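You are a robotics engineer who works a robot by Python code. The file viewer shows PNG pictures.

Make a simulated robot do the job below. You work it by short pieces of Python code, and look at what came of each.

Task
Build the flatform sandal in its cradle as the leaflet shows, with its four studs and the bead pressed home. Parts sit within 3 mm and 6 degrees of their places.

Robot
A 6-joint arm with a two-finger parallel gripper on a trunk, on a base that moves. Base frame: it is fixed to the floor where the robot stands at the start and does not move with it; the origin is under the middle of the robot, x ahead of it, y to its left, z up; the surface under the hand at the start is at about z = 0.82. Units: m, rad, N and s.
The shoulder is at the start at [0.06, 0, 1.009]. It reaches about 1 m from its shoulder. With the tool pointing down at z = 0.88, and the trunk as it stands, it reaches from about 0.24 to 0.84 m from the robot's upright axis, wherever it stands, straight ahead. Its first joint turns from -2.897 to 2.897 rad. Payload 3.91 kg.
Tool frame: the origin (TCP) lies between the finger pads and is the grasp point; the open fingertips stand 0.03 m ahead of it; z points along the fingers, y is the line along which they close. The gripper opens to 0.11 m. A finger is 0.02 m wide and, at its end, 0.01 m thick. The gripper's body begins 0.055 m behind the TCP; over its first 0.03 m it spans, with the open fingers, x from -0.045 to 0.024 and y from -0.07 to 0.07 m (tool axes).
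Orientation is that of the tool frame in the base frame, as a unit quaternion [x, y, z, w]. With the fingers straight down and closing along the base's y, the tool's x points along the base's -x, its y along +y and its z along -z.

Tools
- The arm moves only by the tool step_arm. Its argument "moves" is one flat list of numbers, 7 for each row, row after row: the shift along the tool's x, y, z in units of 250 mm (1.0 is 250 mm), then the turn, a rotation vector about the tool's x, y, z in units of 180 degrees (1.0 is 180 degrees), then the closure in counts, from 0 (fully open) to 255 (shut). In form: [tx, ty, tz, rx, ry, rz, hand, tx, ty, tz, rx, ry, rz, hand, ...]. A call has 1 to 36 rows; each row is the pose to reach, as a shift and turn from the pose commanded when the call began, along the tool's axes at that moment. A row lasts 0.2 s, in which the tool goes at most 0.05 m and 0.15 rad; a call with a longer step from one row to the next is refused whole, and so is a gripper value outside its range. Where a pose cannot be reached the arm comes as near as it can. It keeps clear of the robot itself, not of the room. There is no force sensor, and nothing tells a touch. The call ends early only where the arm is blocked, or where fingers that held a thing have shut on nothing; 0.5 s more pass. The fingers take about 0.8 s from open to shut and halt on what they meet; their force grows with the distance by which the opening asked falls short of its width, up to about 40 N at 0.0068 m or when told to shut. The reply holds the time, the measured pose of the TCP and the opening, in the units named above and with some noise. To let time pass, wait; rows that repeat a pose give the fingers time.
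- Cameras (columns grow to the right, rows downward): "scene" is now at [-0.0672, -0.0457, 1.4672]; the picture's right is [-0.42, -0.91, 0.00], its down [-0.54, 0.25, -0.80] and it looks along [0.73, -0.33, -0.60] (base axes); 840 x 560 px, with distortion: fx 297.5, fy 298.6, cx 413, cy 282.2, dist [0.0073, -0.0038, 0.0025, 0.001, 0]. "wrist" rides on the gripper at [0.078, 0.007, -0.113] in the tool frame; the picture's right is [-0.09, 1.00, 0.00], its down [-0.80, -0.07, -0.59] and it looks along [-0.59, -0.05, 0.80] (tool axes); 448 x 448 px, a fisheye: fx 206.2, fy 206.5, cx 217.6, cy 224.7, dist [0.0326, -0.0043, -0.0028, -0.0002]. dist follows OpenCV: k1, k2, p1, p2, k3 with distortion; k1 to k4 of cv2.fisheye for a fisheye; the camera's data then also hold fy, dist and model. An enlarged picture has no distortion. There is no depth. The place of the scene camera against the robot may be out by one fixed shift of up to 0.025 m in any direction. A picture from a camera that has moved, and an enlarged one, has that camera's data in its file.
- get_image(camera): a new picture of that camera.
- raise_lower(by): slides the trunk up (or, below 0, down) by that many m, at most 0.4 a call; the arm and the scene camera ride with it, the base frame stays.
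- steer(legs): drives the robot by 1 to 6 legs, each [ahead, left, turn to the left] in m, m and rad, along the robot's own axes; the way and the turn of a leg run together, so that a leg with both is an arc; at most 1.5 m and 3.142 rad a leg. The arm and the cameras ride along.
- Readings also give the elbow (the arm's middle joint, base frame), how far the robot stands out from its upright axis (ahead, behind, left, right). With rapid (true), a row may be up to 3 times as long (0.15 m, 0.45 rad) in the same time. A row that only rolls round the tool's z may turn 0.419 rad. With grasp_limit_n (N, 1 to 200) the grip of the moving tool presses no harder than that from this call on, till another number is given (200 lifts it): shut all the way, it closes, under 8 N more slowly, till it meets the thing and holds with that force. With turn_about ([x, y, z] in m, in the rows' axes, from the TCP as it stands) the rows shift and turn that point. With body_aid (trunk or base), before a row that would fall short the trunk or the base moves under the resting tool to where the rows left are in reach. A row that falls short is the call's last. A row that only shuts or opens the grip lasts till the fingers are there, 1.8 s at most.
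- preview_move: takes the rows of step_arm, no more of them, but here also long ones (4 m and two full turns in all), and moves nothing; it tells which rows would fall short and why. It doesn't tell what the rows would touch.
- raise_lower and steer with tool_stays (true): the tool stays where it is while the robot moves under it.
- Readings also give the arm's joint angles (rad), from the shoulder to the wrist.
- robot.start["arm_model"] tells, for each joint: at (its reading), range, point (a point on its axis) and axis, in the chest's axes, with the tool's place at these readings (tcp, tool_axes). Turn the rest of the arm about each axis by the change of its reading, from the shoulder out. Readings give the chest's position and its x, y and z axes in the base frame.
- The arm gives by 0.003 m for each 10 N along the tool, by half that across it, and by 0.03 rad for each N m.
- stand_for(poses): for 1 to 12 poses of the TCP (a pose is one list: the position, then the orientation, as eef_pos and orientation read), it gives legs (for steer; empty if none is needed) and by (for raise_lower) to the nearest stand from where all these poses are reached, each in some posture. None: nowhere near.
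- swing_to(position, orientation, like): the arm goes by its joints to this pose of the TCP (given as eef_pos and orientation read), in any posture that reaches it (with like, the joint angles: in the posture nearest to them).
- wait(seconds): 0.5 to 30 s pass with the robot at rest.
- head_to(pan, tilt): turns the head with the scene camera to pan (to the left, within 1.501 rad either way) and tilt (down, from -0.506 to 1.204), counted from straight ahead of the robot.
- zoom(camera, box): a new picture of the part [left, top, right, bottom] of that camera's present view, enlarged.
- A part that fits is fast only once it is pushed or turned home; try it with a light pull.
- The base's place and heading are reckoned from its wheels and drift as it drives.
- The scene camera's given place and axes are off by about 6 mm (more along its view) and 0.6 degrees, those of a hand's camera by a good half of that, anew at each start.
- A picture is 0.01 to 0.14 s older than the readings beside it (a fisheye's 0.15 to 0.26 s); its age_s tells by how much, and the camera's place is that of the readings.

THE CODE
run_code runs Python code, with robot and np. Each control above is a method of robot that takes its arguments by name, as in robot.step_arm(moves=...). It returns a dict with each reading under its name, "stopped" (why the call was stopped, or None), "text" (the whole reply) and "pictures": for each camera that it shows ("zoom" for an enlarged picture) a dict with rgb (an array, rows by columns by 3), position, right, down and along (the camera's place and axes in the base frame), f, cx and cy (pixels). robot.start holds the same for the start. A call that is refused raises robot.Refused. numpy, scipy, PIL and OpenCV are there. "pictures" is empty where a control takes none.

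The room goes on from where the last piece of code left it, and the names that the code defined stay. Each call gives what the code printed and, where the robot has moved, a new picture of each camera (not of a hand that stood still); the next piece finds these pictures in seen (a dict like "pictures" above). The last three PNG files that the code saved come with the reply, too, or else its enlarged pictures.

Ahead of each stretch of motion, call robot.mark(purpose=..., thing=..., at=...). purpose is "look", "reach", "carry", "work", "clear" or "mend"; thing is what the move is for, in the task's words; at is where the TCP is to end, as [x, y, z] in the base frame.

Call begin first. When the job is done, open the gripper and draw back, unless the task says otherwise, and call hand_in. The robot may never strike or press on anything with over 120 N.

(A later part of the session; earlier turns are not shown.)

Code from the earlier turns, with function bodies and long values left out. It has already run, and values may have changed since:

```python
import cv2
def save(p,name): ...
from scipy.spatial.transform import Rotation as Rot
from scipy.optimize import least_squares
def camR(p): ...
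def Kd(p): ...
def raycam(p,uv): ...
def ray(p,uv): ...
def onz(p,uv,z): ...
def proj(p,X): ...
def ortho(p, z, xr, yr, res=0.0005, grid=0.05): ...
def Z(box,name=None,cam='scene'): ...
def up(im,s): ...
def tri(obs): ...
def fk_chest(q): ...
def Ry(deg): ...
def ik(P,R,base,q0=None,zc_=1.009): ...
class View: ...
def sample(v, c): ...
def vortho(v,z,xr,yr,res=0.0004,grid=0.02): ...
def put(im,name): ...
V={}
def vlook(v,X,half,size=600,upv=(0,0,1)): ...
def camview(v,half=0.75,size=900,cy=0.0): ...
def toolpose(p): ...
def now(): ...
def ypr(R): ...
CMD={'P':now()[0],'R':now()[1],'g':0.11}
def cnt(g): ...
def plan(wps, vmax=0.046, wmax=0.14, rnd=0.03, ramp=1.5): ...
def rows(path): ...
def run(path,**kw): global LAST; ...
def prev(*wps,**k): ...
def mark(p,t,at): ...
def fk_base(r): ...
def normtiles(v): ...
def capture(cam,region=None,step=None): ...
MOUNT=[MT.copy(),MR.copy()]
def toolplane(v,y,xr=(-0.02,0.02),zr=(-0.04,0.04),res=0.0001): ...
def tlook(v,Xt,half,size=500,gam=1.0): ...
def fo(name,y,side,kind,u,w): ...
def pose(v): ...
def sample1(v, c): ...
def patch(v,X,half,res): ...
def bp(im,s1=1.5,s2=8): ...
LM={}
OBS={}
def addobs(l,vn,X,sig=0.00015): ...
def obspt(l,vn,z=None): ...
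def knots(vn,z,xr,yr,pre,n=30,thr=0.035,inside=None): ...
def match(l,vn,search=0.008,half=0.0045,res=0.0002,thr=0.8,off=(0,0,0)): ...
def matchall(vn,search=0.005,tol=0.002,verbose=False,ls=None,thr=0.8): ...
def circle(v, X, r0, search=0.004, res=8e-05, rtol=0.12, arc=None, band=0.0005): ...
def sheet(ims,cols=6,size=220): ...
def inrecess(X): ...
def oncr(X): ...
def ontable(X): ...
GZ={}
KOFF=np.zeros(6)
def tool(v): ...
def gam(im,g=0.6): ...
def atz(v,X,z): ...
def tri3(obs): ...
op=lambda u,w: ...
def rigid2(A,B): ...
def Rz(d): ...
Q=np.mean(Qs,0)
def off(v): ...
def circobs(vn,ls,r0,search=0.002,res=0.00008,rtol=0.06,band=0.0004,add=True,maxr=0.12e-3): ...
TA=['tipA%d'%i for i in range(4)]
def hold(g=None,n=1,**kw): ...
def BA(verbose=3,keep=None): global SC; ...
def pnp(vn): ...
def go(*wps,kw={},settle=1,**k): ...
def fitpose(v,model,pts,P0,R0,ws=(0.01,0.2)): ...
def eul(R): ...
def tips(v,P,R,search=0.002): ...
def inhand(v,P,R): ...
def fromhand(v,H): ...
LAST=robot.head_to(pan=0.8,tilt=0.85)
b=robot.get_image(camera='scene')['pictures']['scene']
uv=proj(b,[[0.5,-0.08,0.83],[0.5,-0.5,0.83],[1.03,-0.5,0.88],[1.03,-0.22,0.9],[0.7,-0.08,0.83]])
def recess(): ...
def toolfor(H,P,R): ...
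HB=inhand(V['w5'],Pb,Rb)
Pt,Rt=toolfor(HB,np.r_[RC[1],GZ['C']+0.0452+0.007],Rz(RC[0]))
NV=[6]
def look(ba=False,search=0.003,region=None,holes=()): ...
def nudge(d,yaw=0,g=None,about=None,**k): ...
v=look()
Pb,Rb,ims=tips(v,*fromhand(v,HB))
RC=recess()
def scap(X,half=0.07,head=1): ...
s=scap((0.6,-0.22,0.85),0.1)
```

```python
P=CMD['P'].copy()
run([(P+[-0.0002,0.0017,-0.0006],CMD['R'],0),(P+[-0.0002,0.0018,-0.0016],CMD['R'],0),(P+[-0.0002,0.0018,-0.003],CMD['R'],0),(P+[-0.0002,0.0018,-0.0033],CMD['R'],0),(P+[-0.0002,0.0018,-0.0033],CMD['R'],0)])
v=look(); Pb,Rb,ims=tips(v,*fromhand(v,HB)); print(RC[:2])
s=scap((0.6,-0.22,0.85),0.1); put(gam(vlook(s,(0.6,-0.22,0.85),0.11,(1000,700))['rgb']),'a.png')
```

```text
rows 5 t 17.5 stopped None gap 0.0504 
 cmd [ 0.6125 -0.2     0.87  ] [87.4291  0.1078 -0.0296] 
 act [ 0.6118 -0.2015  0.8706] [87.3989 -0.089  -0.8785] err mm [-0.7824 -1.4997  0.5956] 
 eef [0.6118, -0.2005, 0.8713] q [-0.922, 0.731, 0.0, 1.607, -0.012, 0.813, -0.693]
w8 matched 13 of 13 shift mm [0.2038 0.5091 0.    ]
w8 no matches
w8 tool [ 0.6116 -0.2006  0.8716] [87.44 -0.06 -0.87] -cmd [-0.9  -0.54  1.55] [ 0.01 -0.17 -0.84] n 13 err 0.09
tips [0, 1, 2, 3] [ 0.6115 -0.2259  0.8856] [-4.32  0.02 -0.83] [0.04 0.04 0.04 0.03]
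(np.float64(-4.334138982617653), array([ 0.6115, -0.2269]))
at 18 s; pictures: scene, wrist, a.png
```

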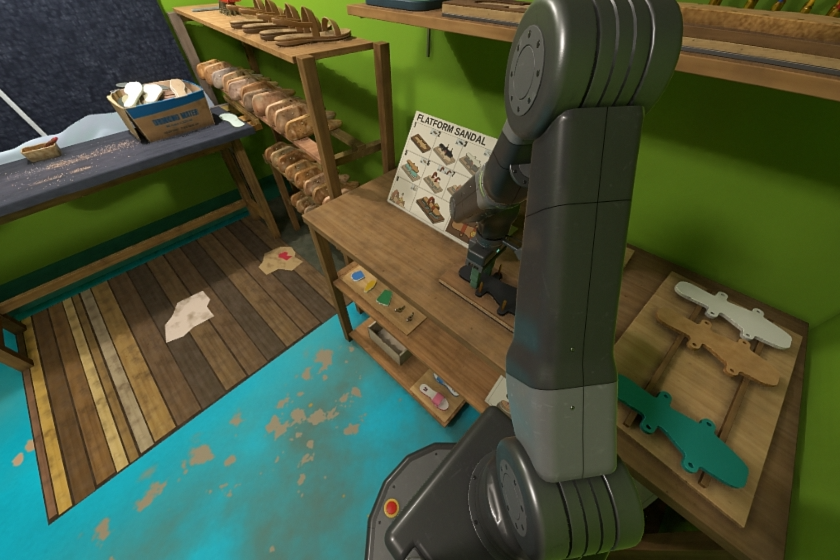

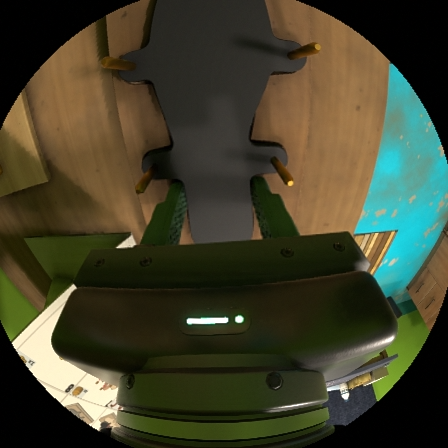

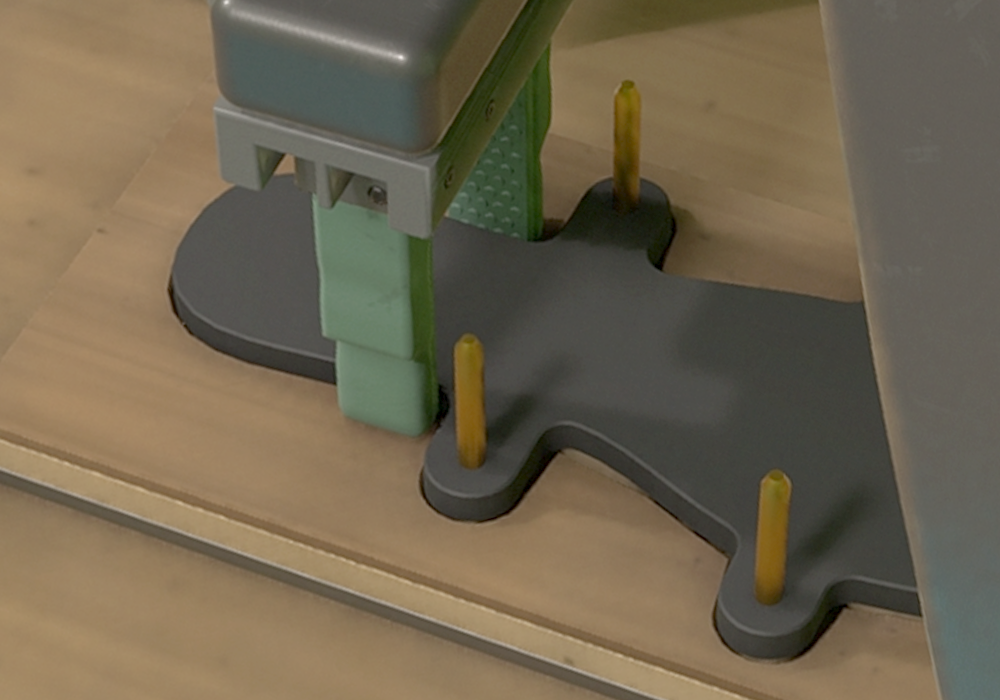

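```python
def fortho(v,P,R,ur,vr,res=0.0002):
    us=np.arange(ur[1],ur[0],-res); ws=np.arange(vr[1],vr[0],-res); U,W=np.meshgrid(us,ws,indexing='ij'); o,Rc=pose(v)
    return sample(v,(np.dstack([U,W,0*U])@R.T+P-o)@Rc)
A0=rigid2(Q,[LM[l] for l in TA]); ur,vr=(-0.075,0.07),(-0.15,0.1)
so=fortho(V['s1'],np.r_[A0[1],0.8456],Rz(A0[0]),ur,vr); so2=fortho(V['w2'],np.r_[A0[1],0.8456],Rz(A0[0]),ur,vr)
re=gam(fortho(V['s5'],np.r_[RC[1],GZ['C']],Rz(RC[0]),ur,vr),0.8); re1=gam(fortho(V['w1'],np.r_[RC[1],GZ['C']],Rz(RC[0]),ur,vr),0.8)
def dark(im):
    g=cv2.GaussianBlur(im,(0,0),1).astype(float); return (((g[...,0]-g[...,2])<0.45*g[...,0])&(g.sum(2)<200)&(g[...,1]<g[...,0]*1.4)).astype(np.uint8)
for im,col in ((so,(255,0,255)),(so2,(0,255,255))):
    m=dark(im); c=max(cv2.findContours(m,cv2.RETR_EXTERNAL,cv2.CHAIN_APPROX_NONE)[0],key=len)[::5,0]
    for r_ in (re,re1): r_[c[:,1],c[:,0]]=col
put(re,'a.png'); put(re1,'b.png')
put(gam(vlook(s,(0.565,-0.275,0.845),0.045,(1100,700))['rgb']),'c.png')
```

```text
at 18 s; pictures: a.png, b.png, c.png
```

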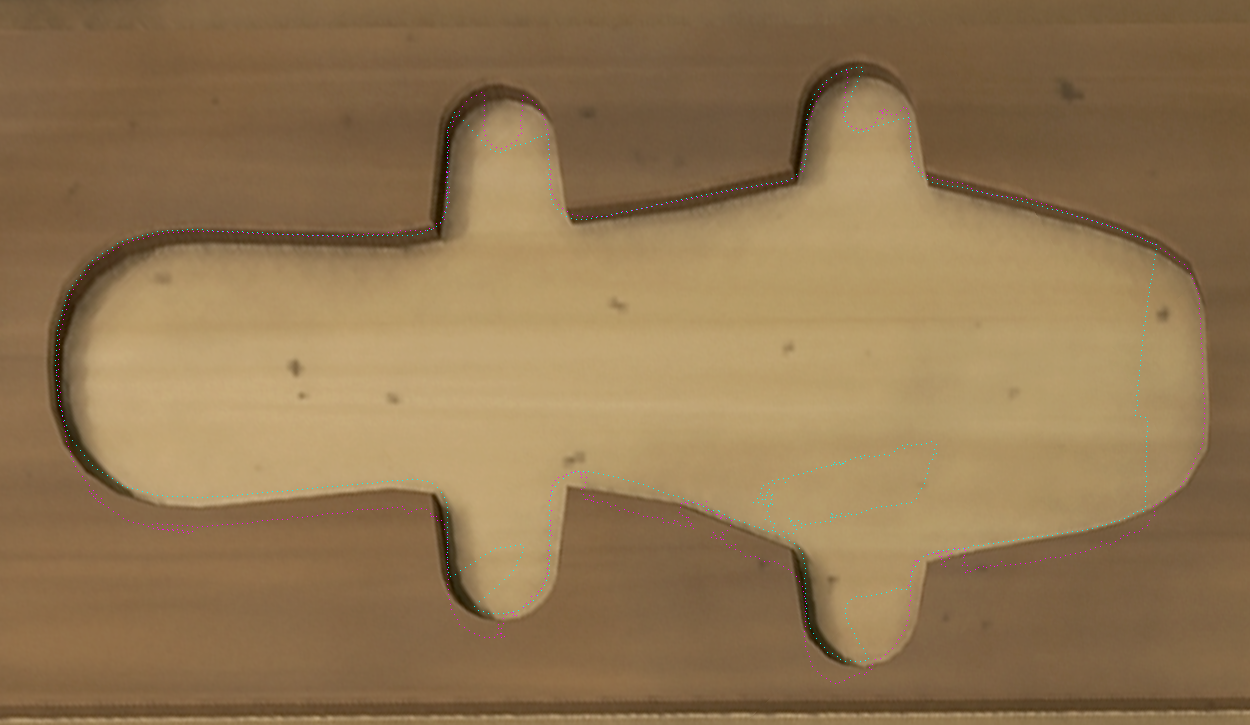

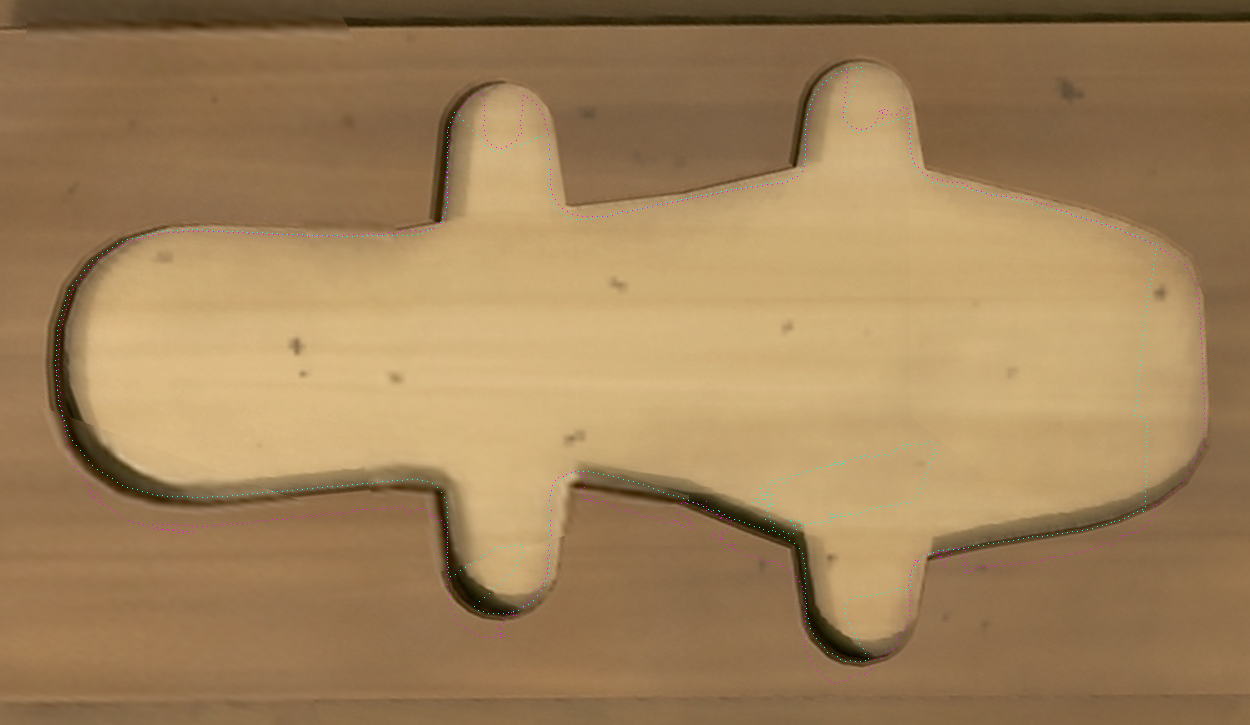

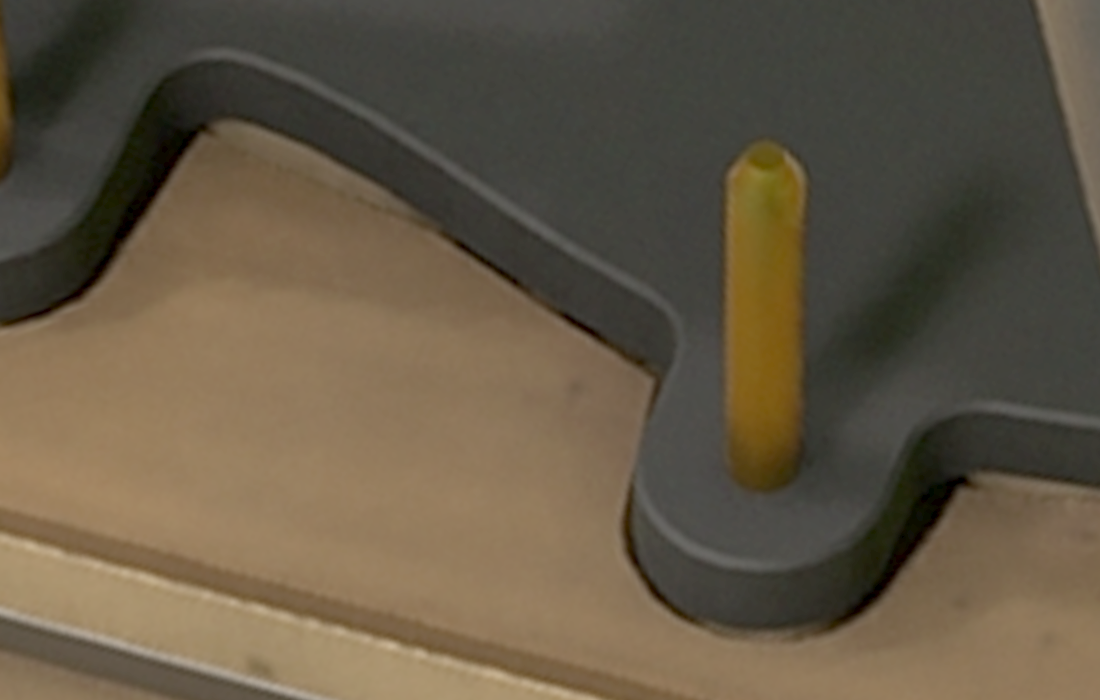

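```python
ur,vr=(-0.072,0.066),(-0.10,0.03)
a=gam(fortho(v,np.r_[RC[1],GZ['C']],Rz(RC[0]),ur,vr,0.00012),0.55); b=gam(fortho(V['w7'],np.r_[RC[1],GZ['C']],Rz(RC[0]),ur,vr,0.00012),0.55)
put(a,'a.png'); put(b,'b.png')
print(LAST['text'])
```

```text
clock: 17.5
eef_pos: [0.6118, -0.2005, 0.8713]
orientation: [-0.69, 0.723, -0.005, -0.005]
finger_gap: 0.0504
joint angles: [-0.922, 0.731, 0.0, 1.607, -0.012, 0.813, -0.693]
elbow: [0.4121, -0.3216, 1.3629]
joints allow a turn about the tool's z of: [3.665, -2.269]
trunk travel left (down, up): [-0.424, 0.116]
robot x, y, heading: [0.1816, -0.4934, -0.098]
stands out: [0.456, 0.28, 0.439, 0.28]
chest position: [0.1817, -0.4947, 1.0102]
chest axes: [[0.9952, -0.0979, -0.0006], [0.0979, 0.9952, -0.0014], [0.0007, 0.0013, 1.0]]
head pan, tilt: [0.798, 0.85]
at 18 s; pictures: a.png, b.png
```

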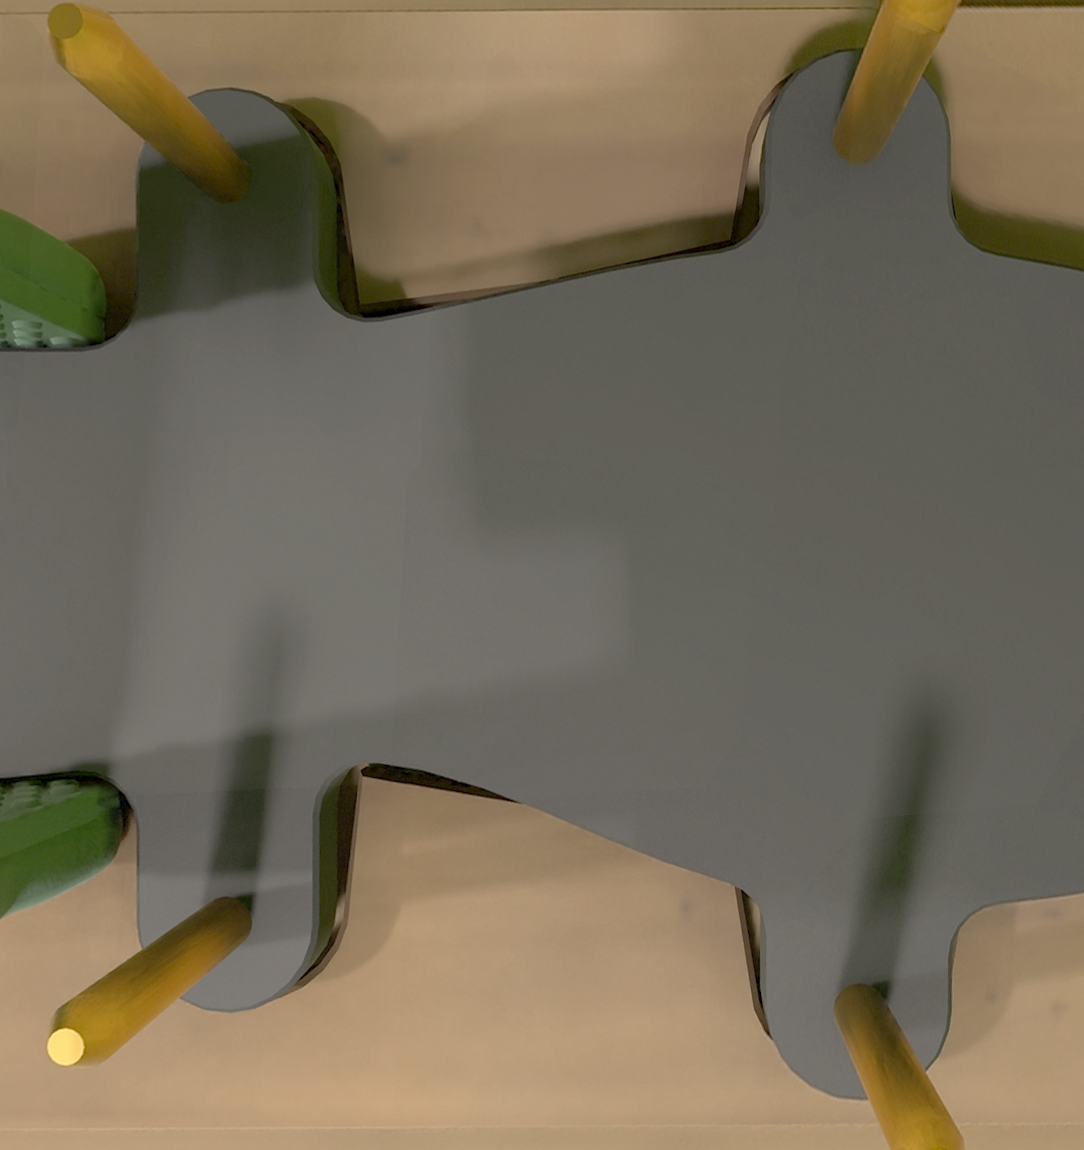

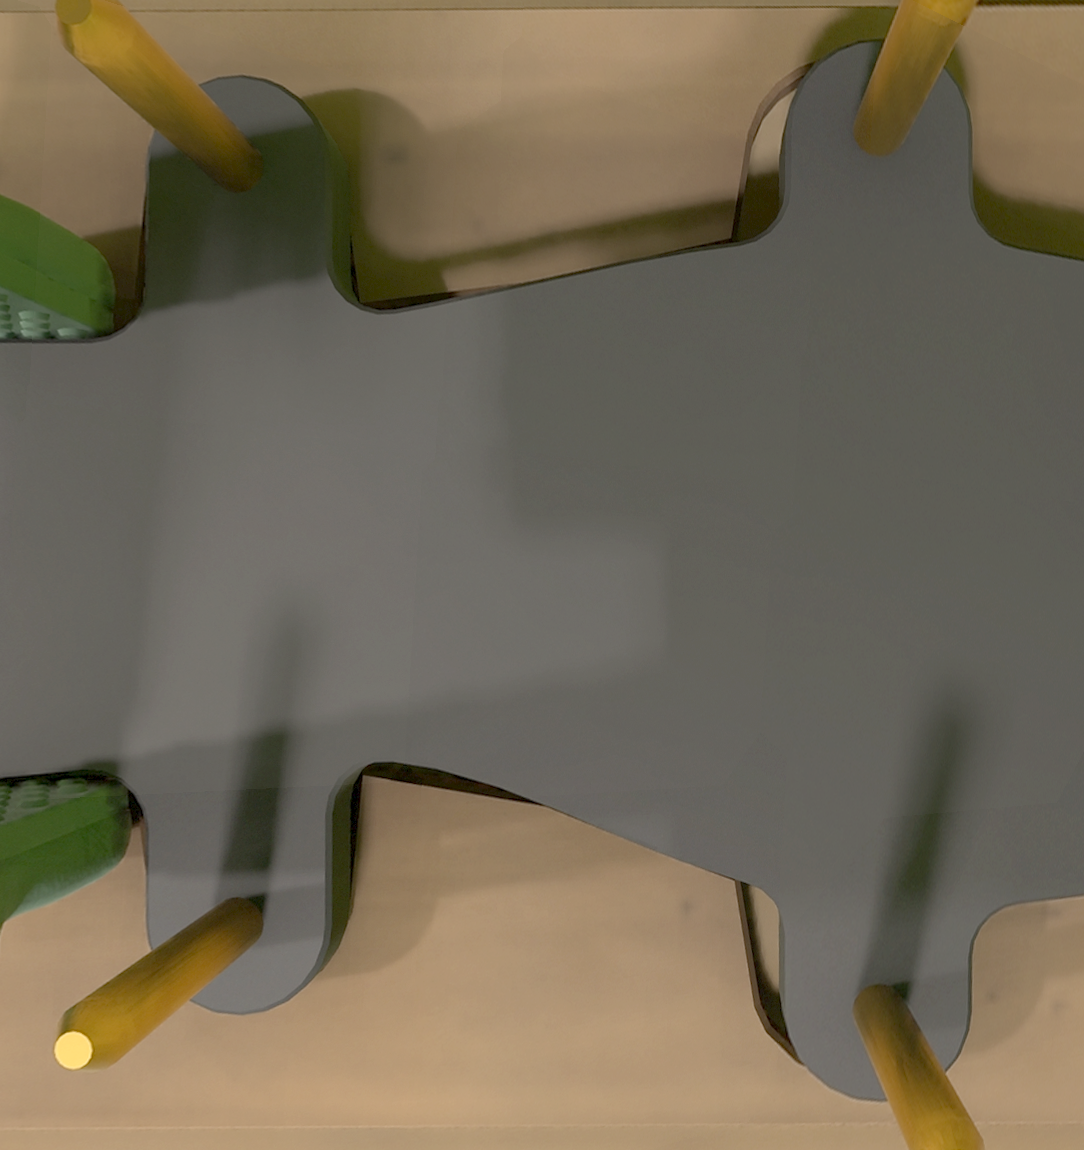

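```python
ur,vr=(-0.05,0.04),(-0.15,-0.085)
def gridded(im,res=0.00015,step=0.005):
    im=im.copy()
    for a in np.arange(0,im.shape[0]*res,step):
        for b in np.arange(0,im.shape[1]*res,step): cv2.drawMarker(im,(int(round(b/res)),int(round(a/res))),(0,255,255),0,3,1)
    return im
L=[gridded(gam(fortho(V[n],np.r_[A0[1],0.8456],Rz(A0[0]),ur,vr,0.00015),0.55)) for n in ('s1','w1','w2')]
L2=[gridded(gam(fortho(V[n],np.r_[RC[1],GZ['C']],Rz(RC[0]),ur,vr,0.00015),0.8)) for n in ('s5','w1','s2')]
put(np.vstack([np.hstack(L),np.hstack(L2)]),'a.png')
put(np.hstack([gam(vortho(V[n],0.8366,(0.465,0.51),(-0.625,-0.585),0.0001,0.005),0.6) for n in ('s1','w1','w2')]),'b.png')
```

```text
at 18 s; pictures: a.png, b.png
```

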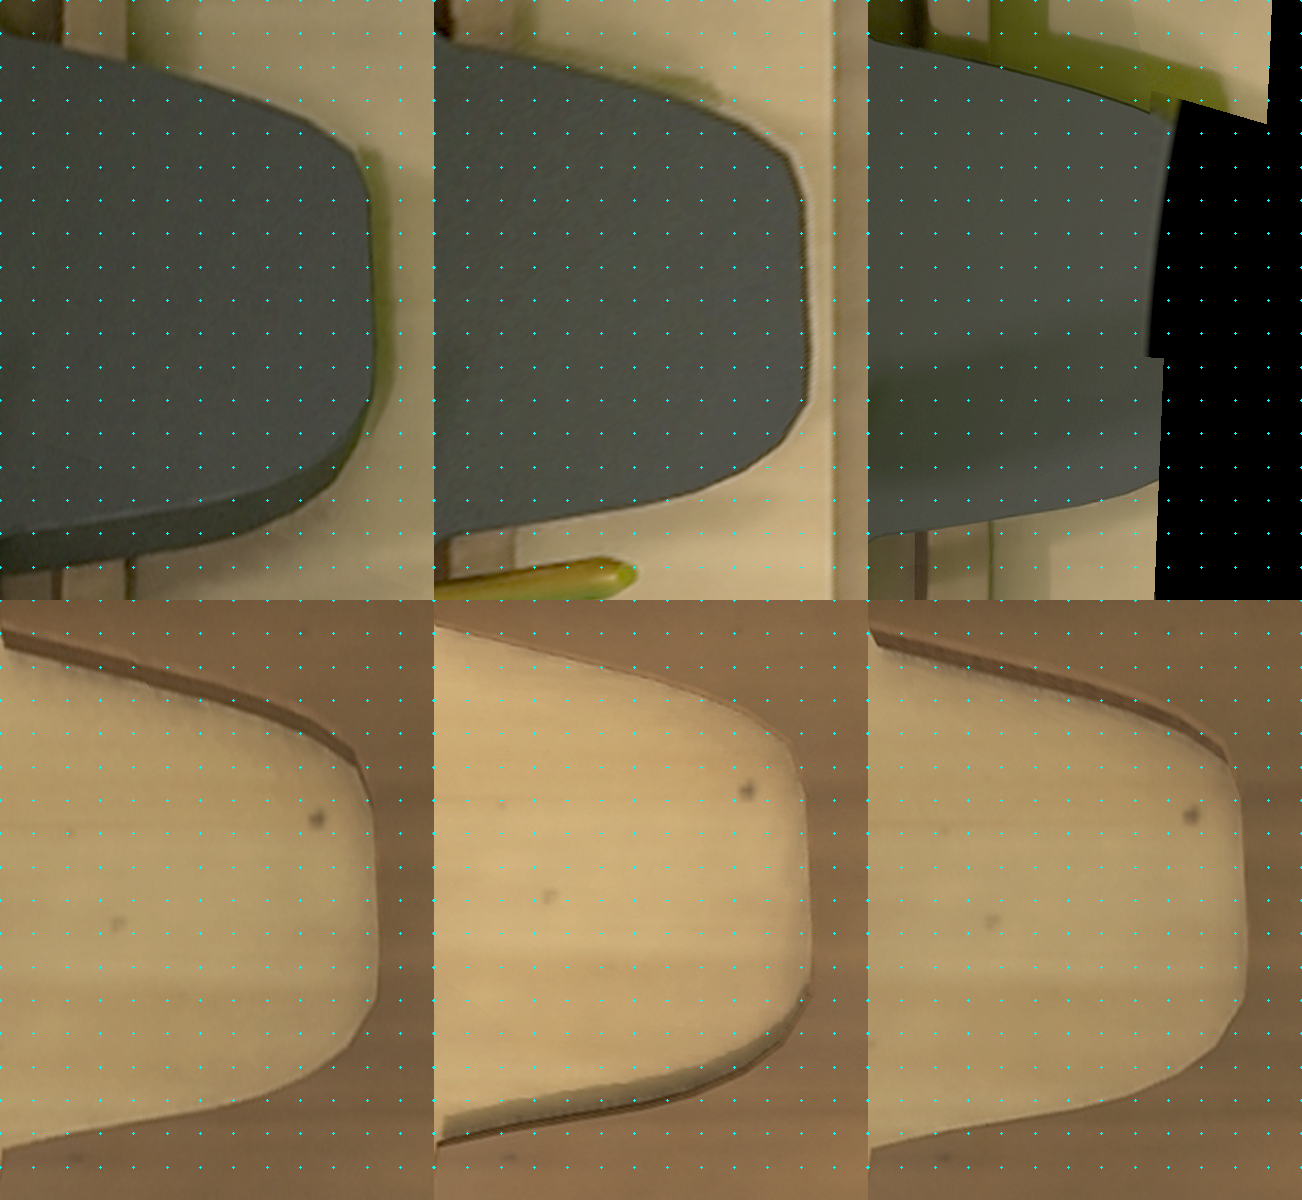

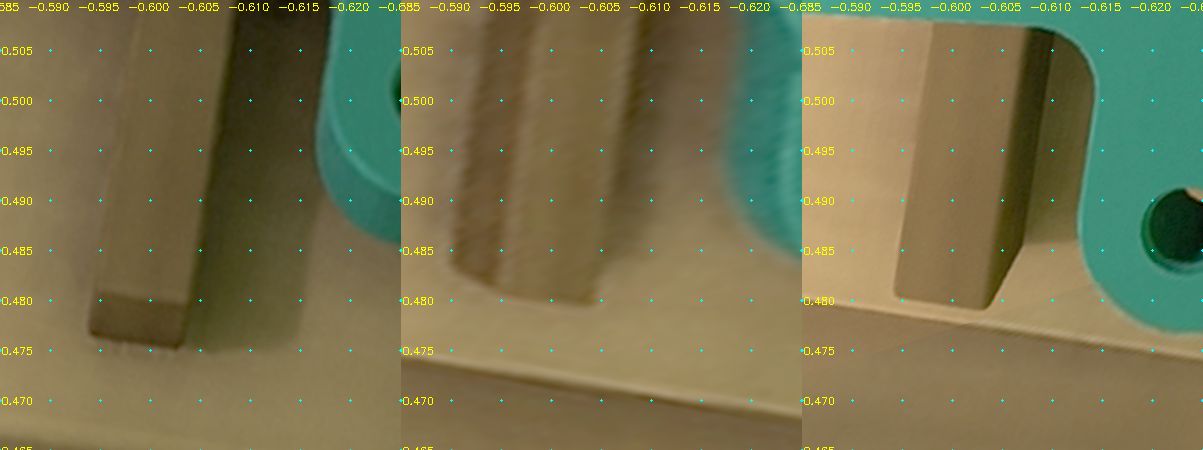

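```python
P=CMD['P'].copy(); R=Rz(0.12)@CMD['R']
run([(P+[0.0003,0.0008,0.0012],R,0),(P+[0.0003,0.0008,0.0010],R,0),(P+[0.0003,0.0008,0.0],R,0),(P+[0.0003,0.0008,0.0],R,0),(P+[0.0003,0.0008,0.0],R,0)])
v=look(); Pb,Rb,ims=tips(v,*fromhand(v,HB)); print('bottom',Pb-Rb[:,2]*0.0473,'toe',Pb+Rb@[0,-0.141,-0.0473]); put(sheet(ims,4,100),'a.png')
```

```text
rows 5 t 18.6 stopped None gap 0.0504 
 cmd [ 0.6128 -0.1992  0.87  ] [87.5491  0.1078 -0.0293] 
 act [ 0.6119 -0.2003  0.8714] [87.6147 -0.0714 -0.3646] err mm [-0.9394 -1.0393  1.384 ] 
 eef [0.6121, -0.2, 0.871] q [-0.922, 0.731, 0.0, 1.609, -0.005, 0.806, -0.702]
w9 matched 14 of 14 shift mm [0.4044 1.012  0.    ]
w9 no matches
w9 tool [ 0.6119 -0.2001  0.8713] [87.67  0.05 -0.37] -cmd [-0.98 -0.89  1.28] [ 0.13 -0.05 -0.34] n 14 err 0.08
tips [0, 1, 2, 3] [ 0.6118 -0.2256  0.885 ] [-4.08 -0.04 -0.34] [0.04 0.04 0.04 0.04]
bottom [ 0.6118 -0.2259  0.8377] toe [ 0.6018 -0.3665  0.8386]
at 19 s; pictures: scene, wrist, a.png
```

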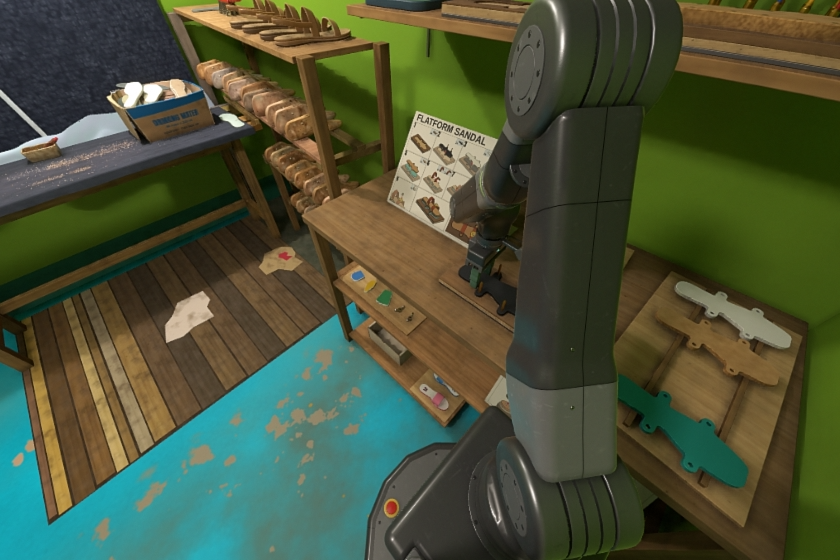

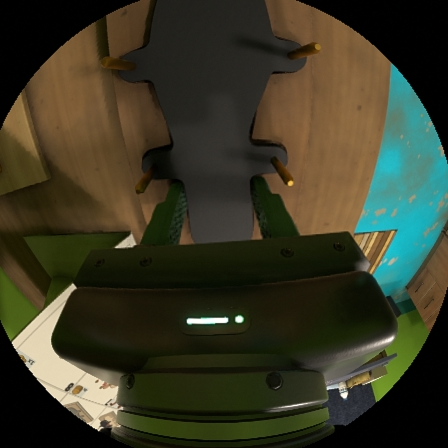

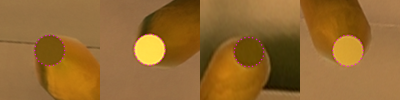

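```python
V['w8'].touch=1; V['w9'].touch=1
mark('clear','black outsole',CMD['P'])
hold(0.066)
v=look(); Pb,Rb,ims=tips(v,np.array([0.6118,-0.226,0.8829]),Rz(-4.1)); print('bottom',Pb-Rb[:,2]*0.0473,'toe',Pb+Rb@[0,-0.141,-0.0473],GZ['R']); put(sheet(ims,4,150),'a.png')
```

```text
rows 1 t 19.4 stopped None gap 0.0662 
 cmd [ 0.6128 -0.1992  0.87  ] [87.5491  0.1078 -0.0293] 
 act [ 0.6137 -0.1998  0.8707] [87.6994  0.1769 -0.1717] err mm [ 0.8363 -0.5425  0.6881] 
 eef [0.6127, -0.1985, 0.8714] q [-0.922, 0.73, 0.0, 1.609, -0.005, 0.799, -0.705]
w10 matched 14 of 14 shift mm [-0.1114  0.6447  0.    ]
w10 no matches
w10 tool [ 0.6127 -0.1994  0.8714] [87.76  0.18 -0.16] -cmd [-0.14 -0.12  1.43] [ 0.21  0.07 -0.13] n 14 err 0.07
tips [0, 1, 2, 3] [ 0.612  -0.226   0.8821] [-4.06 -0.07 -0.04] [0.03 0.03 0.03 0.03]
bottom [ 0.6121 -0.226   0.8348] toe [ 0.6021 -0.3666  0.835 ] 0.8355278992431413
at 19 s; pictures: scene, wrist, a.png
```

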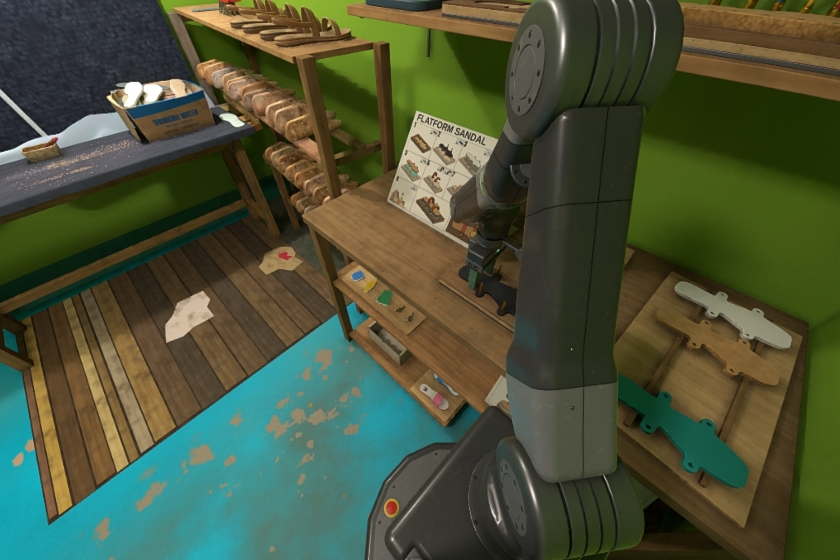

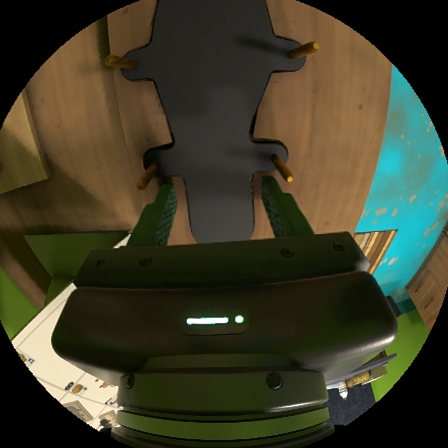

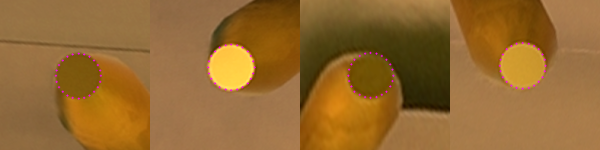

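```python
SP=[Pb.copy(),Rz(-4.06)]
def layergrasp(n):
    a,t,e=rigid2(Q,[LM[n+str(i)] for i in range(4)]); Rt=Ry(a+92.2); P=np.r_[t,0]-Rt@[0.0262,-0.0010,0]; P[2]=GZ['B']+0.008+0.003+0.03; return P,Rt
Pg,Rg=layergrasp('white'); print(Pg,ypr(Rg))
w=[(np.r_[CMD['P'][:2],0.955],None,None),(np.r_[Pg[:2],0.955],Rg,0.07),(Pg+[0,0,0.024],Rg,0.07)]
prev(*w)
mark('reach','white layer',Pg)
go(*w,settle=2)
v=look(True,holes=['white0','white1','white2','white3','cork0','cork2'],search=0.004)
print(layergrasp('white')[0])
put(gam(vortho(v,GZ['white'],(0.82,1.0),(-0.83,-0.57),0.00025,0.01),0.8),'a.png')
```

```text
[ 0.9184 -0.6639  0.8696] [83.5162  0.      0.    ]
17 every row is in reach
rows 19 t 23.9 stopped None gap 0.0695 
 cmd [ 0.9184 -0.6639  0.8936] [83.5162  0.      0.    ] 
 act [ 0.9203 -0.6649  0.8957] [83.6462 -0.0389  0.0741] err mm [ 1.928  -1.0436  2.1027] 
 eef [0.9194, -0.6644, 0.8946] q [0.042, 1.1, 0.0, 0.754, 0.002, 1.288, -1.6]
w11 white0 [-0.678   2.4775] 7.28 0.017 True
w11 white1 [-1.1268  2.5015] 7.26 0.01 True
w11 white2 [-0.7317  2.3322] 7.25 0.016 True
w11 white3 [-1.1947  2.4235] 7.23 0.021 True
w11 cork0 [-0.0591  2.2   ] 7.2 0.016 True
w11 cork2 [-0.1554  2.3403] 7.18 0.022 True
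w11 matched 5 of 6 shift mm [-0.4129  0.4787  0.    ]
w11 matched 1 of 1 shift mm [-0.3767  0.2363  0.    ]
it 5 cost 285 n 653 mount [-4.04 -1.92  0.32] [-0.39  0.24  0.24] sd [0.56 0.11 1.16] 
 cmdoff [0.08 0.27 0.53] [-0.04  0.03  0.01] fing [ 0.17 -0.38 -0.02  0.31]
 planes {'B': 0.8286, 'C': 0.8405, 'P': 0.8284, 'R': 0.8355, 'T': 0.8194, 'cork': 0.8462, 'teal': 0.846, 'tipA': 0.884, 'white': 0.8461} median err 0.047 bad [(('teal1', 'w3'), 0.52), (('B68', 's1'), 0.59), (('B3', 'w5'), 0.57), (('C30', 'w8'), 1.41), (('C30', 'w9'), 1.2)]
  w10 [ 0.6128 -0.1993  0.8715] [87.73  0.19 -0.13] -cmd [-0.03 -0.05  1.44] [ 0.18  0.08 -0.1 ] nobs 14
  w11 [ 0.9193 -0.6654  0.8944] [83.6  -0.07  0.08] -cmd [ 0.94 -1.56  0.86] [ 0.09 -0.07  0.08] nobs 12
w11 tool [ 0.9193 -0.6654  0.8944] [83.6  -0.07  0.08] -cmd [ 0.94 -1.56  0.86] [ 0.09 -0.07  0.08] n 12 err 0.02
[ 0.9177 -0.6632  0.8696]
at 24 s; pictures: scene, wrist, a.png
```

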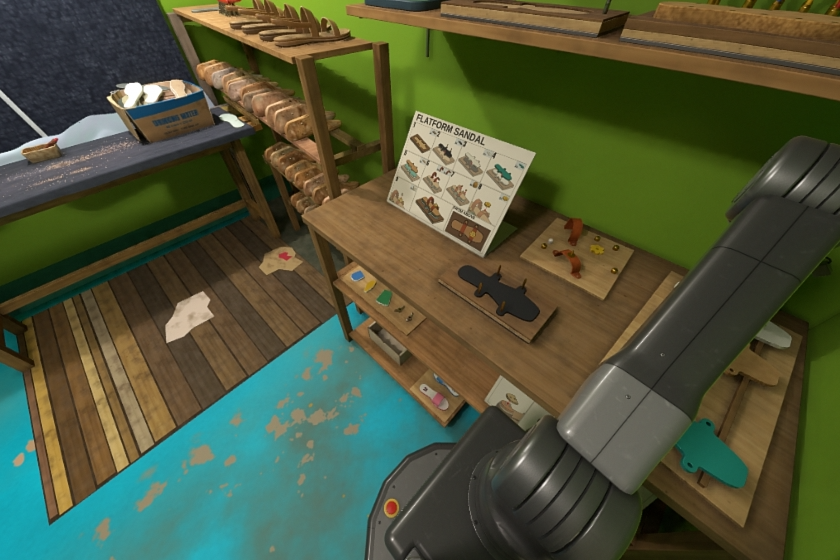

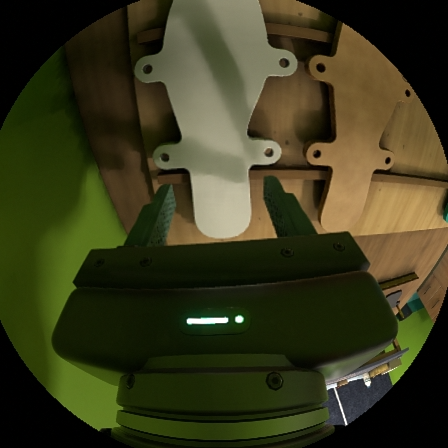

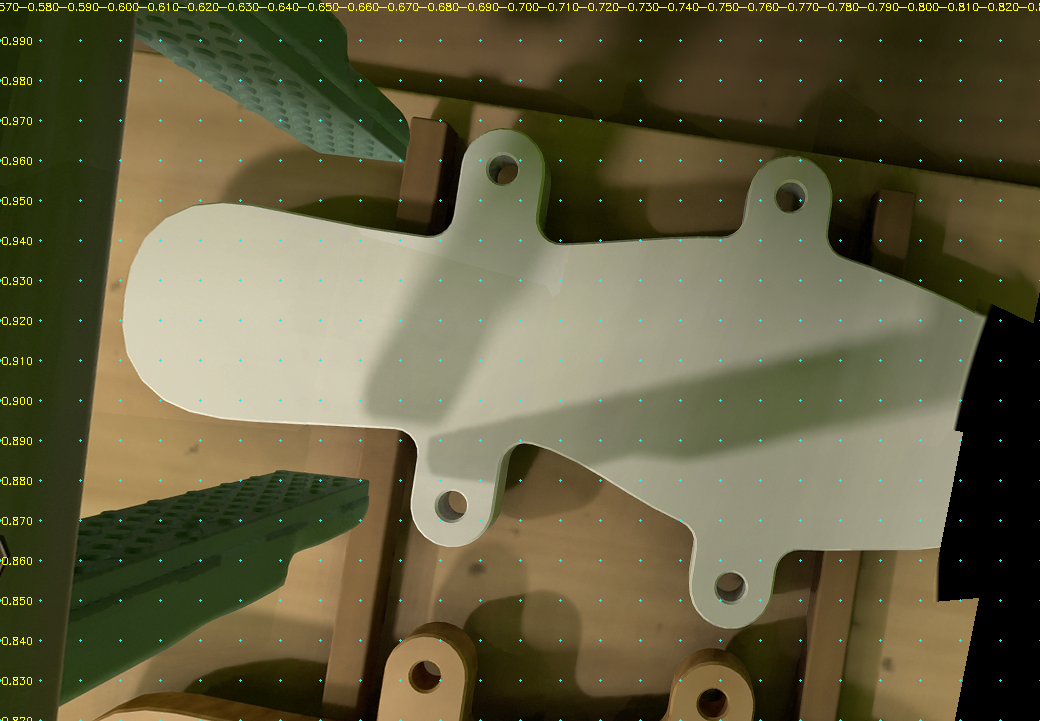

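```python
V['s6']=capture('scene',(430,195,650,345)); V['s6'].head=1; V['s6'].o,V['s6'].R=pose(V['s5']); matchall('s6',0.002,0.001); pnp('s6')
def correct(v,P,R):
    Pt,Rt=tool(v); return CMD['P']+(np.array(P)-Pt),R@Rt.T@CMD['R']
def descend_close(P,R,g,**kw):
    p=plan([(P,R,g)],vmax=0.02); return run(p+[p[-1],(p[-1][0],p[-1][1],0.0)],**kw)
def holes(v,P,R,search=0.002,idx=range(4)):
    cs={i:circle(v,P+R@Q[i],0.0036,search,0.00007,0.05,band=0.0003) for i in idx}; ok=[i for i in idx if cs[i] and cs[i][2]<8e-5]
    P,R,e=fitpose(v,Q[ok],[cs[i][0] for i in ok],P,R); print('holes',ok,P,eul(R),e.round(2)); return P,R,[c[3] for c in cs.values() if c]
def layerpose(n):
    a,t,e=rigid2(Q,[LM[n+str(i)] for i in range(4)]); return np.r_[t,GZ[n]],Rz(a)
Pg,Rg=layergrasp('white')
descend_close(*correct(v,Pg,Rg),0.064)
v=look(holes=['cork0','cork2','cork1']); Pl,Rl,ims=holes(v,*layerpose('white')); HL=inhand(v,Pl,Rl); print(HL[0]); put(sheet(ims,4),'a.png')
```

```text
s6 matched 45 of 45 shift mm [-0.2191  0.0925  0.    ]
rows 5 t 26.1 stopped None gap 0.0502 
 cmd [ 0.9167 -0.6617  0.8688] [83.4236  0.0734 -0.0811] 
 act [ 0.917  -0.6616  0.8697] [83.5744 -0.0069 -0.1386] err mm [0.2396 0.0196 0.9423] 
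 eef [0.9163, -0.6594, 0.8702] q [0.037, 1.119, 0.0, 0.787, -0.002, 1.234, -1.593]
w12 cork0 [ 0.7834 -0.4182] 7.19 0.013 True
w12 cork2 [ 0.8392 -0.1597] 7.1 0.024 True
w12 cork1 [ 1.3382 -0.5855] 7.0 0.037 True
w12 matched 5 of 5 shift mm [-0.377   0.2629  0.    ]
w12 no matches
w12 tool [ 0.9163 -0.6608  0.8702] [83.55 -0.06 -0.16] -cmd [-0.44  0.88  1.42] [ 0.13 -0.13 -0.08] n 8 err 0.03
holes [0, 1, 2, 3] [ 0.9143 -0.6892  0.8462] [-7.6   0.1  -0.07] [0.04 0.04 0.04 0.04]
[ 0.0284 -0.0012  0.024 ]
at 26 s; pictures: scene, wrist, a.png
```

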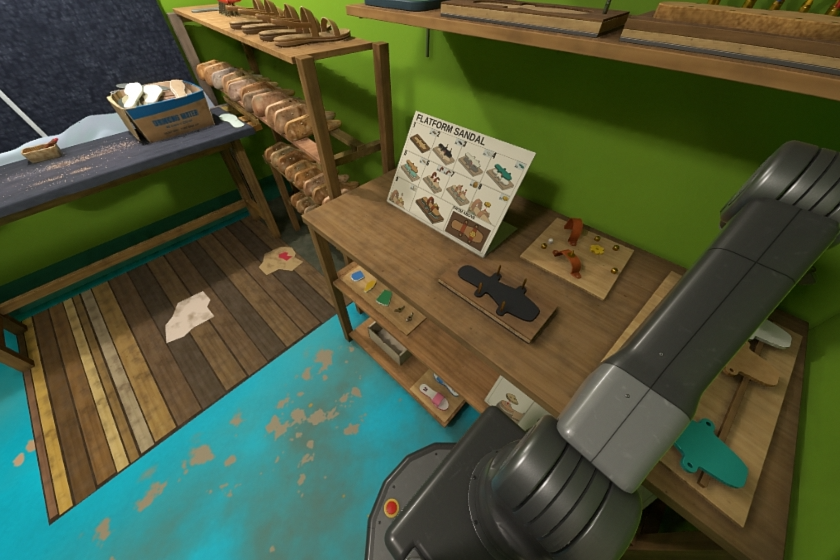

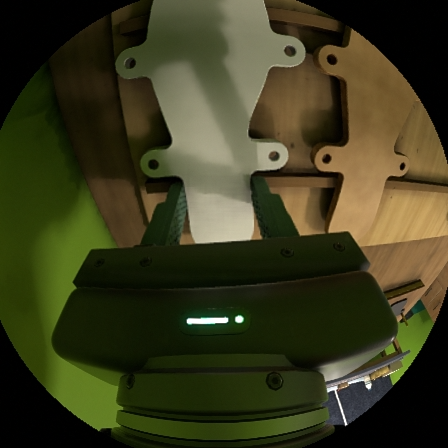

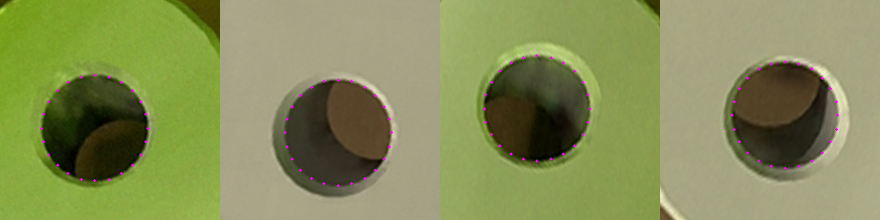

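```python
def repost():
    P,R,_=tips(V['w10'],*SP); SP[:]=[P,Rz(eul(R)[0])]
repost()
COFF=np.array([-0.0008,-0.0006,0.0008]); CROT=Rot.from_euler('x',0.15,degrees=True).as_matrix()
def carrylayer(name,zt=0.952):
    Pt,Rt=toolfor(HL,SP[0]+[0,0,0.003+0.0093],SP[1]); Pt=Pt-COFF; Rt=CROT@Rt
    mark('carry',name,Pt-[0,0,0.03])
    go((np.r_[CMD['P'][:2],zt],None,None),(np.r_[Pt[:2],zt],Rt,None),(Pt,Rt,None),settle=2,ramp=2.5)
def checklayer(zb=None):
    global HL
    v=look(); Pl,Rl,ims=holes(v,*fromhand(v,HL)); HL=inhand(v,Pl,Rl); print('inhand',HL[0])
    D=(Pl+(Q+[0,0,-0.0093])@Rl.T)-(SP[0]+Q@SP[1].T); print('hole bottom - tip mm\n',(D*1e3).round(2))
    s=scap((0.6,-0.22,0.87),0.1); put(gam(vlook(s,(0.6,-0.23,0.87),0.10,(1000,700))['rgb'],0.8),'a.png'); return v,Pl,Rl
carrylayer('white layer')
v,Pl,Rl=checklayer()
```

```text
tips [0, 1, 2, 3] [ 0.6122 -0.2259  0.8821] [-4.04 -0.06 -0.02] [0.03 0.03 0.03 0.03]
rows 19 t 30.8 stopped None gap 0.0502 
 cmd [ 0.6132 -0.1968  0.9176] [87.1114  0.056   0.0479] 
 act [ 0.6152 -0.1949  0.9186] [86.9544 -0.1182 -0.3599] err mm [2.0284 1.9449 0.9959] 
 eef [0.6161, -0.1949, 0.9187] q [-0.92, 0.653, 0.0, 1.564, 0.0, 0.929, -0.696]
w13 matched 15 of 15 shift mm [-0.6772  0.0155  0.    ]
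w13 no matches
w13 tool [ 0.6151 -0.1961  0.919 ] [86.97 -0.17 -0.22] -cmd [1.95 0.79 1.36] [-0.14 -0.23 -0.26] n 15 err 0.04
holes [0, 1, 2, 3] [ 0.6147 -0.2245  0.895 ] [-4.19  0.25 -0.16] [0.04 0.04 0.04 0.04]
inhand [ 0.0283 -0.0012  0.0241]
hole bottom - tip mm
 [[2.52 1.23 3.39]
 [2.54 1.45 3.76]
 [2.34 1.23 3.58]
 [2.36 1.49 4.01]]
at 31 s; pictures: scene, wrist, a.png
```

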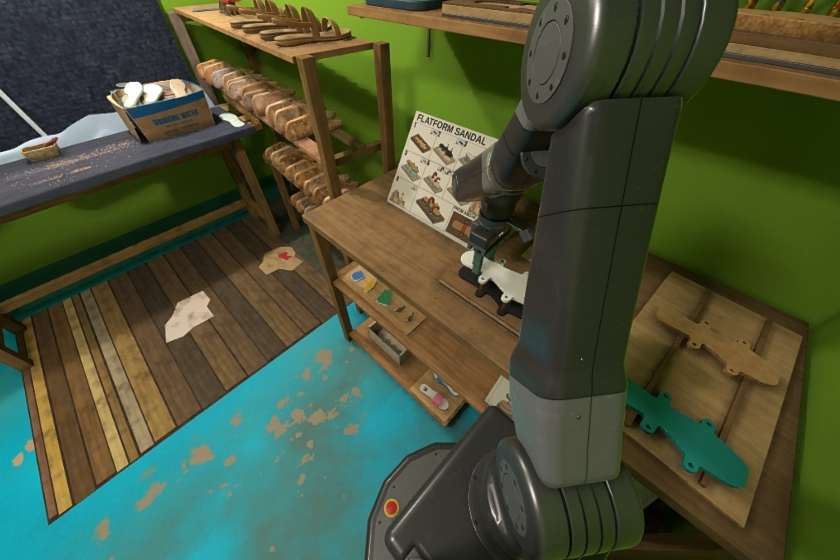

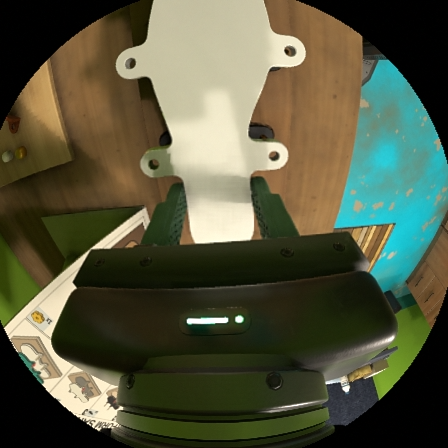

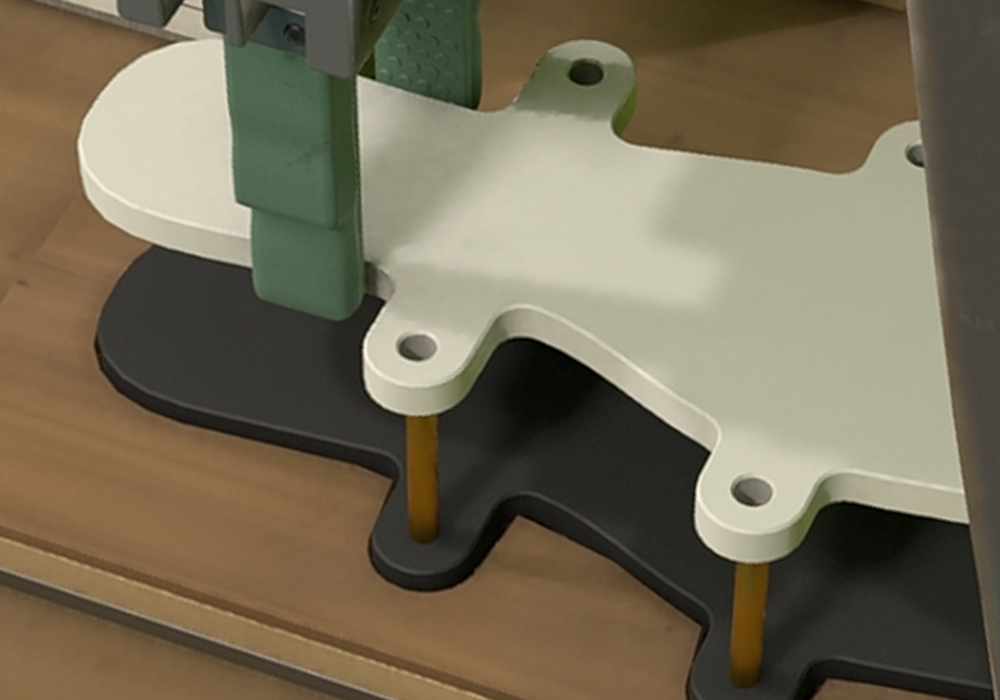

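```python
BASE=(0.1816,-0.4950,-0.098)
def jerr():
    qp=None
    for n,vv in V.items():
        if vv.cam!='wrist' or n=='w1': continue
        q0=vv.read['joint angles']; qc=ik(vv.cmd['P'],vv.cmd['R'],BASE,q0)[0]; P,R=tool(vv); qa=ik(P,R,BASE,q0)[0]; k=[0,1,3,4,5,6]
        print(n,vv.read['clock'],'dP',((P-vv.cmd['P'])*1e3).round(1),'rd',(((toolpose(vv.base)[0]+vv.read['eef_pos'])/2-vv.cmd['P'])*1e3).round(1),'act-cmd',((qa-qc)[k]*1e3).round(1),'read-cmd',((q0-qc)[k]*1e3).round(1),'move',None if qp is None else ((qc-qp)[k]*1e3).round(0)); qp=qc
np.set_printoptions(linewidth=220); jerr()
```

```text
w2 7.0 dP [ 1.2  2.3 -0. ] rd [0.7 2.8 0.2] act-cmd [-5.8  1.8 -3.  -0.   3.6  7. ] read-cmd [-8.5 -4.9  7.2 -0.3  0.1  8.7] move None
w3 8.1 dP [-0.4  1.5  3.5] rd [-0.   0.8 -0.8] act-cmd [-1.9 -7.  -3.3  4.8 15.   1.3] read-cmd [-3.8 -3.6  3.9  5.8  3.5  2. ] move [  11.  119.   11.   -4. -129.  -10.]
w4 9.3 dP [ 0.   1.6 -0.1] rd [ 0.8  1.6 -0.9] act-cmd [-3.1 -0.1  0.1  1.7  1.3  1.6] read-cmd [-5.8 -3.6  5.9  2.8 -1.5  4. ] move [-0. -0.  0.  0. -0.  0.]
w5 10.2 dP [-0.7  0.1 -2.4] rd [ 0.   0.2 -0.3] act-cmd [ 1.4  3.8  2.2  4.3 -5.3 -6.1] read-cmd [-0.8 -5.8  3.9  3.8  0.7 -4.9] move [ -0. -61. -17.   0.  78.  -0.]
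w6 15.5 dP [-0.9  0.5  0.2] rd [-1.7 -0.6  0.9] act-cmd [-3.2 -0.5  0.7 -3.3  1.6  6.4] read-cmd [-4.3 -5.5  5.7 -3.  -0.8  8.9] move [-954.  100. -102.   -1.    1.  897.]
w7 16.4 dP [-0.7 -1.2  0.8] rd [-0.8 -0.8  1.3] act-cmd [-0.3 -2.7  2.7 -2.9  2.8  3.8] read-cmd [-2.9 -6.2  5.3 -3.   1.4  7.5] move [  1.  15.  -5.  -0. -10.  -1.]
w8 17.5 dP [-0.7 -0.5  1.6] rd [-0.8 -1.   0.9] act-cmd [-3.4 -0.3 -4.3 -9.9 17.6 10.3] read-cmd [ -6.   -4.   -2.1 -10.   15.5  13.5] move [-3.  8. -2. -0. -6.  3.]
w9 18.6 dP [-0.7 -0.8  1.3] rd [-0.8 -0.9  1.2] act-cmd [-1.3 -2.3  0.  -4.1  8.   2.2] read-cmd [-5.3 -5.1  2.3 -3.   7.2  5.9] move [-1.  1. -2.  0.  1. -1.]
w10 19.4 dP [-0.  -0.   1.4] rd [0.3 0.1 1. ] act-cmd [-0.9 -2.8  0.  -3.   3.  -0.2] read-cmd [-5.3 -6.1  2.3 -3.   0.2  2.9] move [ 0.  0.  0. -0. -0.  0.]
w11 23.9 dP [ 0.9 -1.6  0.9] rd [ 1.5 -0.8  1.6] act-cmd [ 2.4  3.1 -9.2  1.3  7.6 -4.2] read-cmd [-1.6 -6.7  7.9  2.6 -1.4 -0.9] move [ 960.  371. -861.    1.  491. -891.]
w12 26.1 dP [-0.4  0.9  1.4] rd [-0.1  1.1  1.2] act-cmd [-1.7 -2.2  0.7 -1.7  3.7 -0. ] read-cmd [ -3.4 -10.8  13.7  -0.1  -3.7   0.9] move [ -3.  23.  27.  -1. -52.   5.]
w13 30.8 dP [1.9 0.8 1.4] rd [2.5 1.9 1. ] act-cmd [  1.8   3.2 -11.2  -0.3  14.1   0.9] read-cmd [-1.1 -0.  -8.7 -0.2 13.5  3.6] move [-959. -477.  799.    2. -322.  894.]
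at 31 s; pictures: none, as the robot has not moved
```

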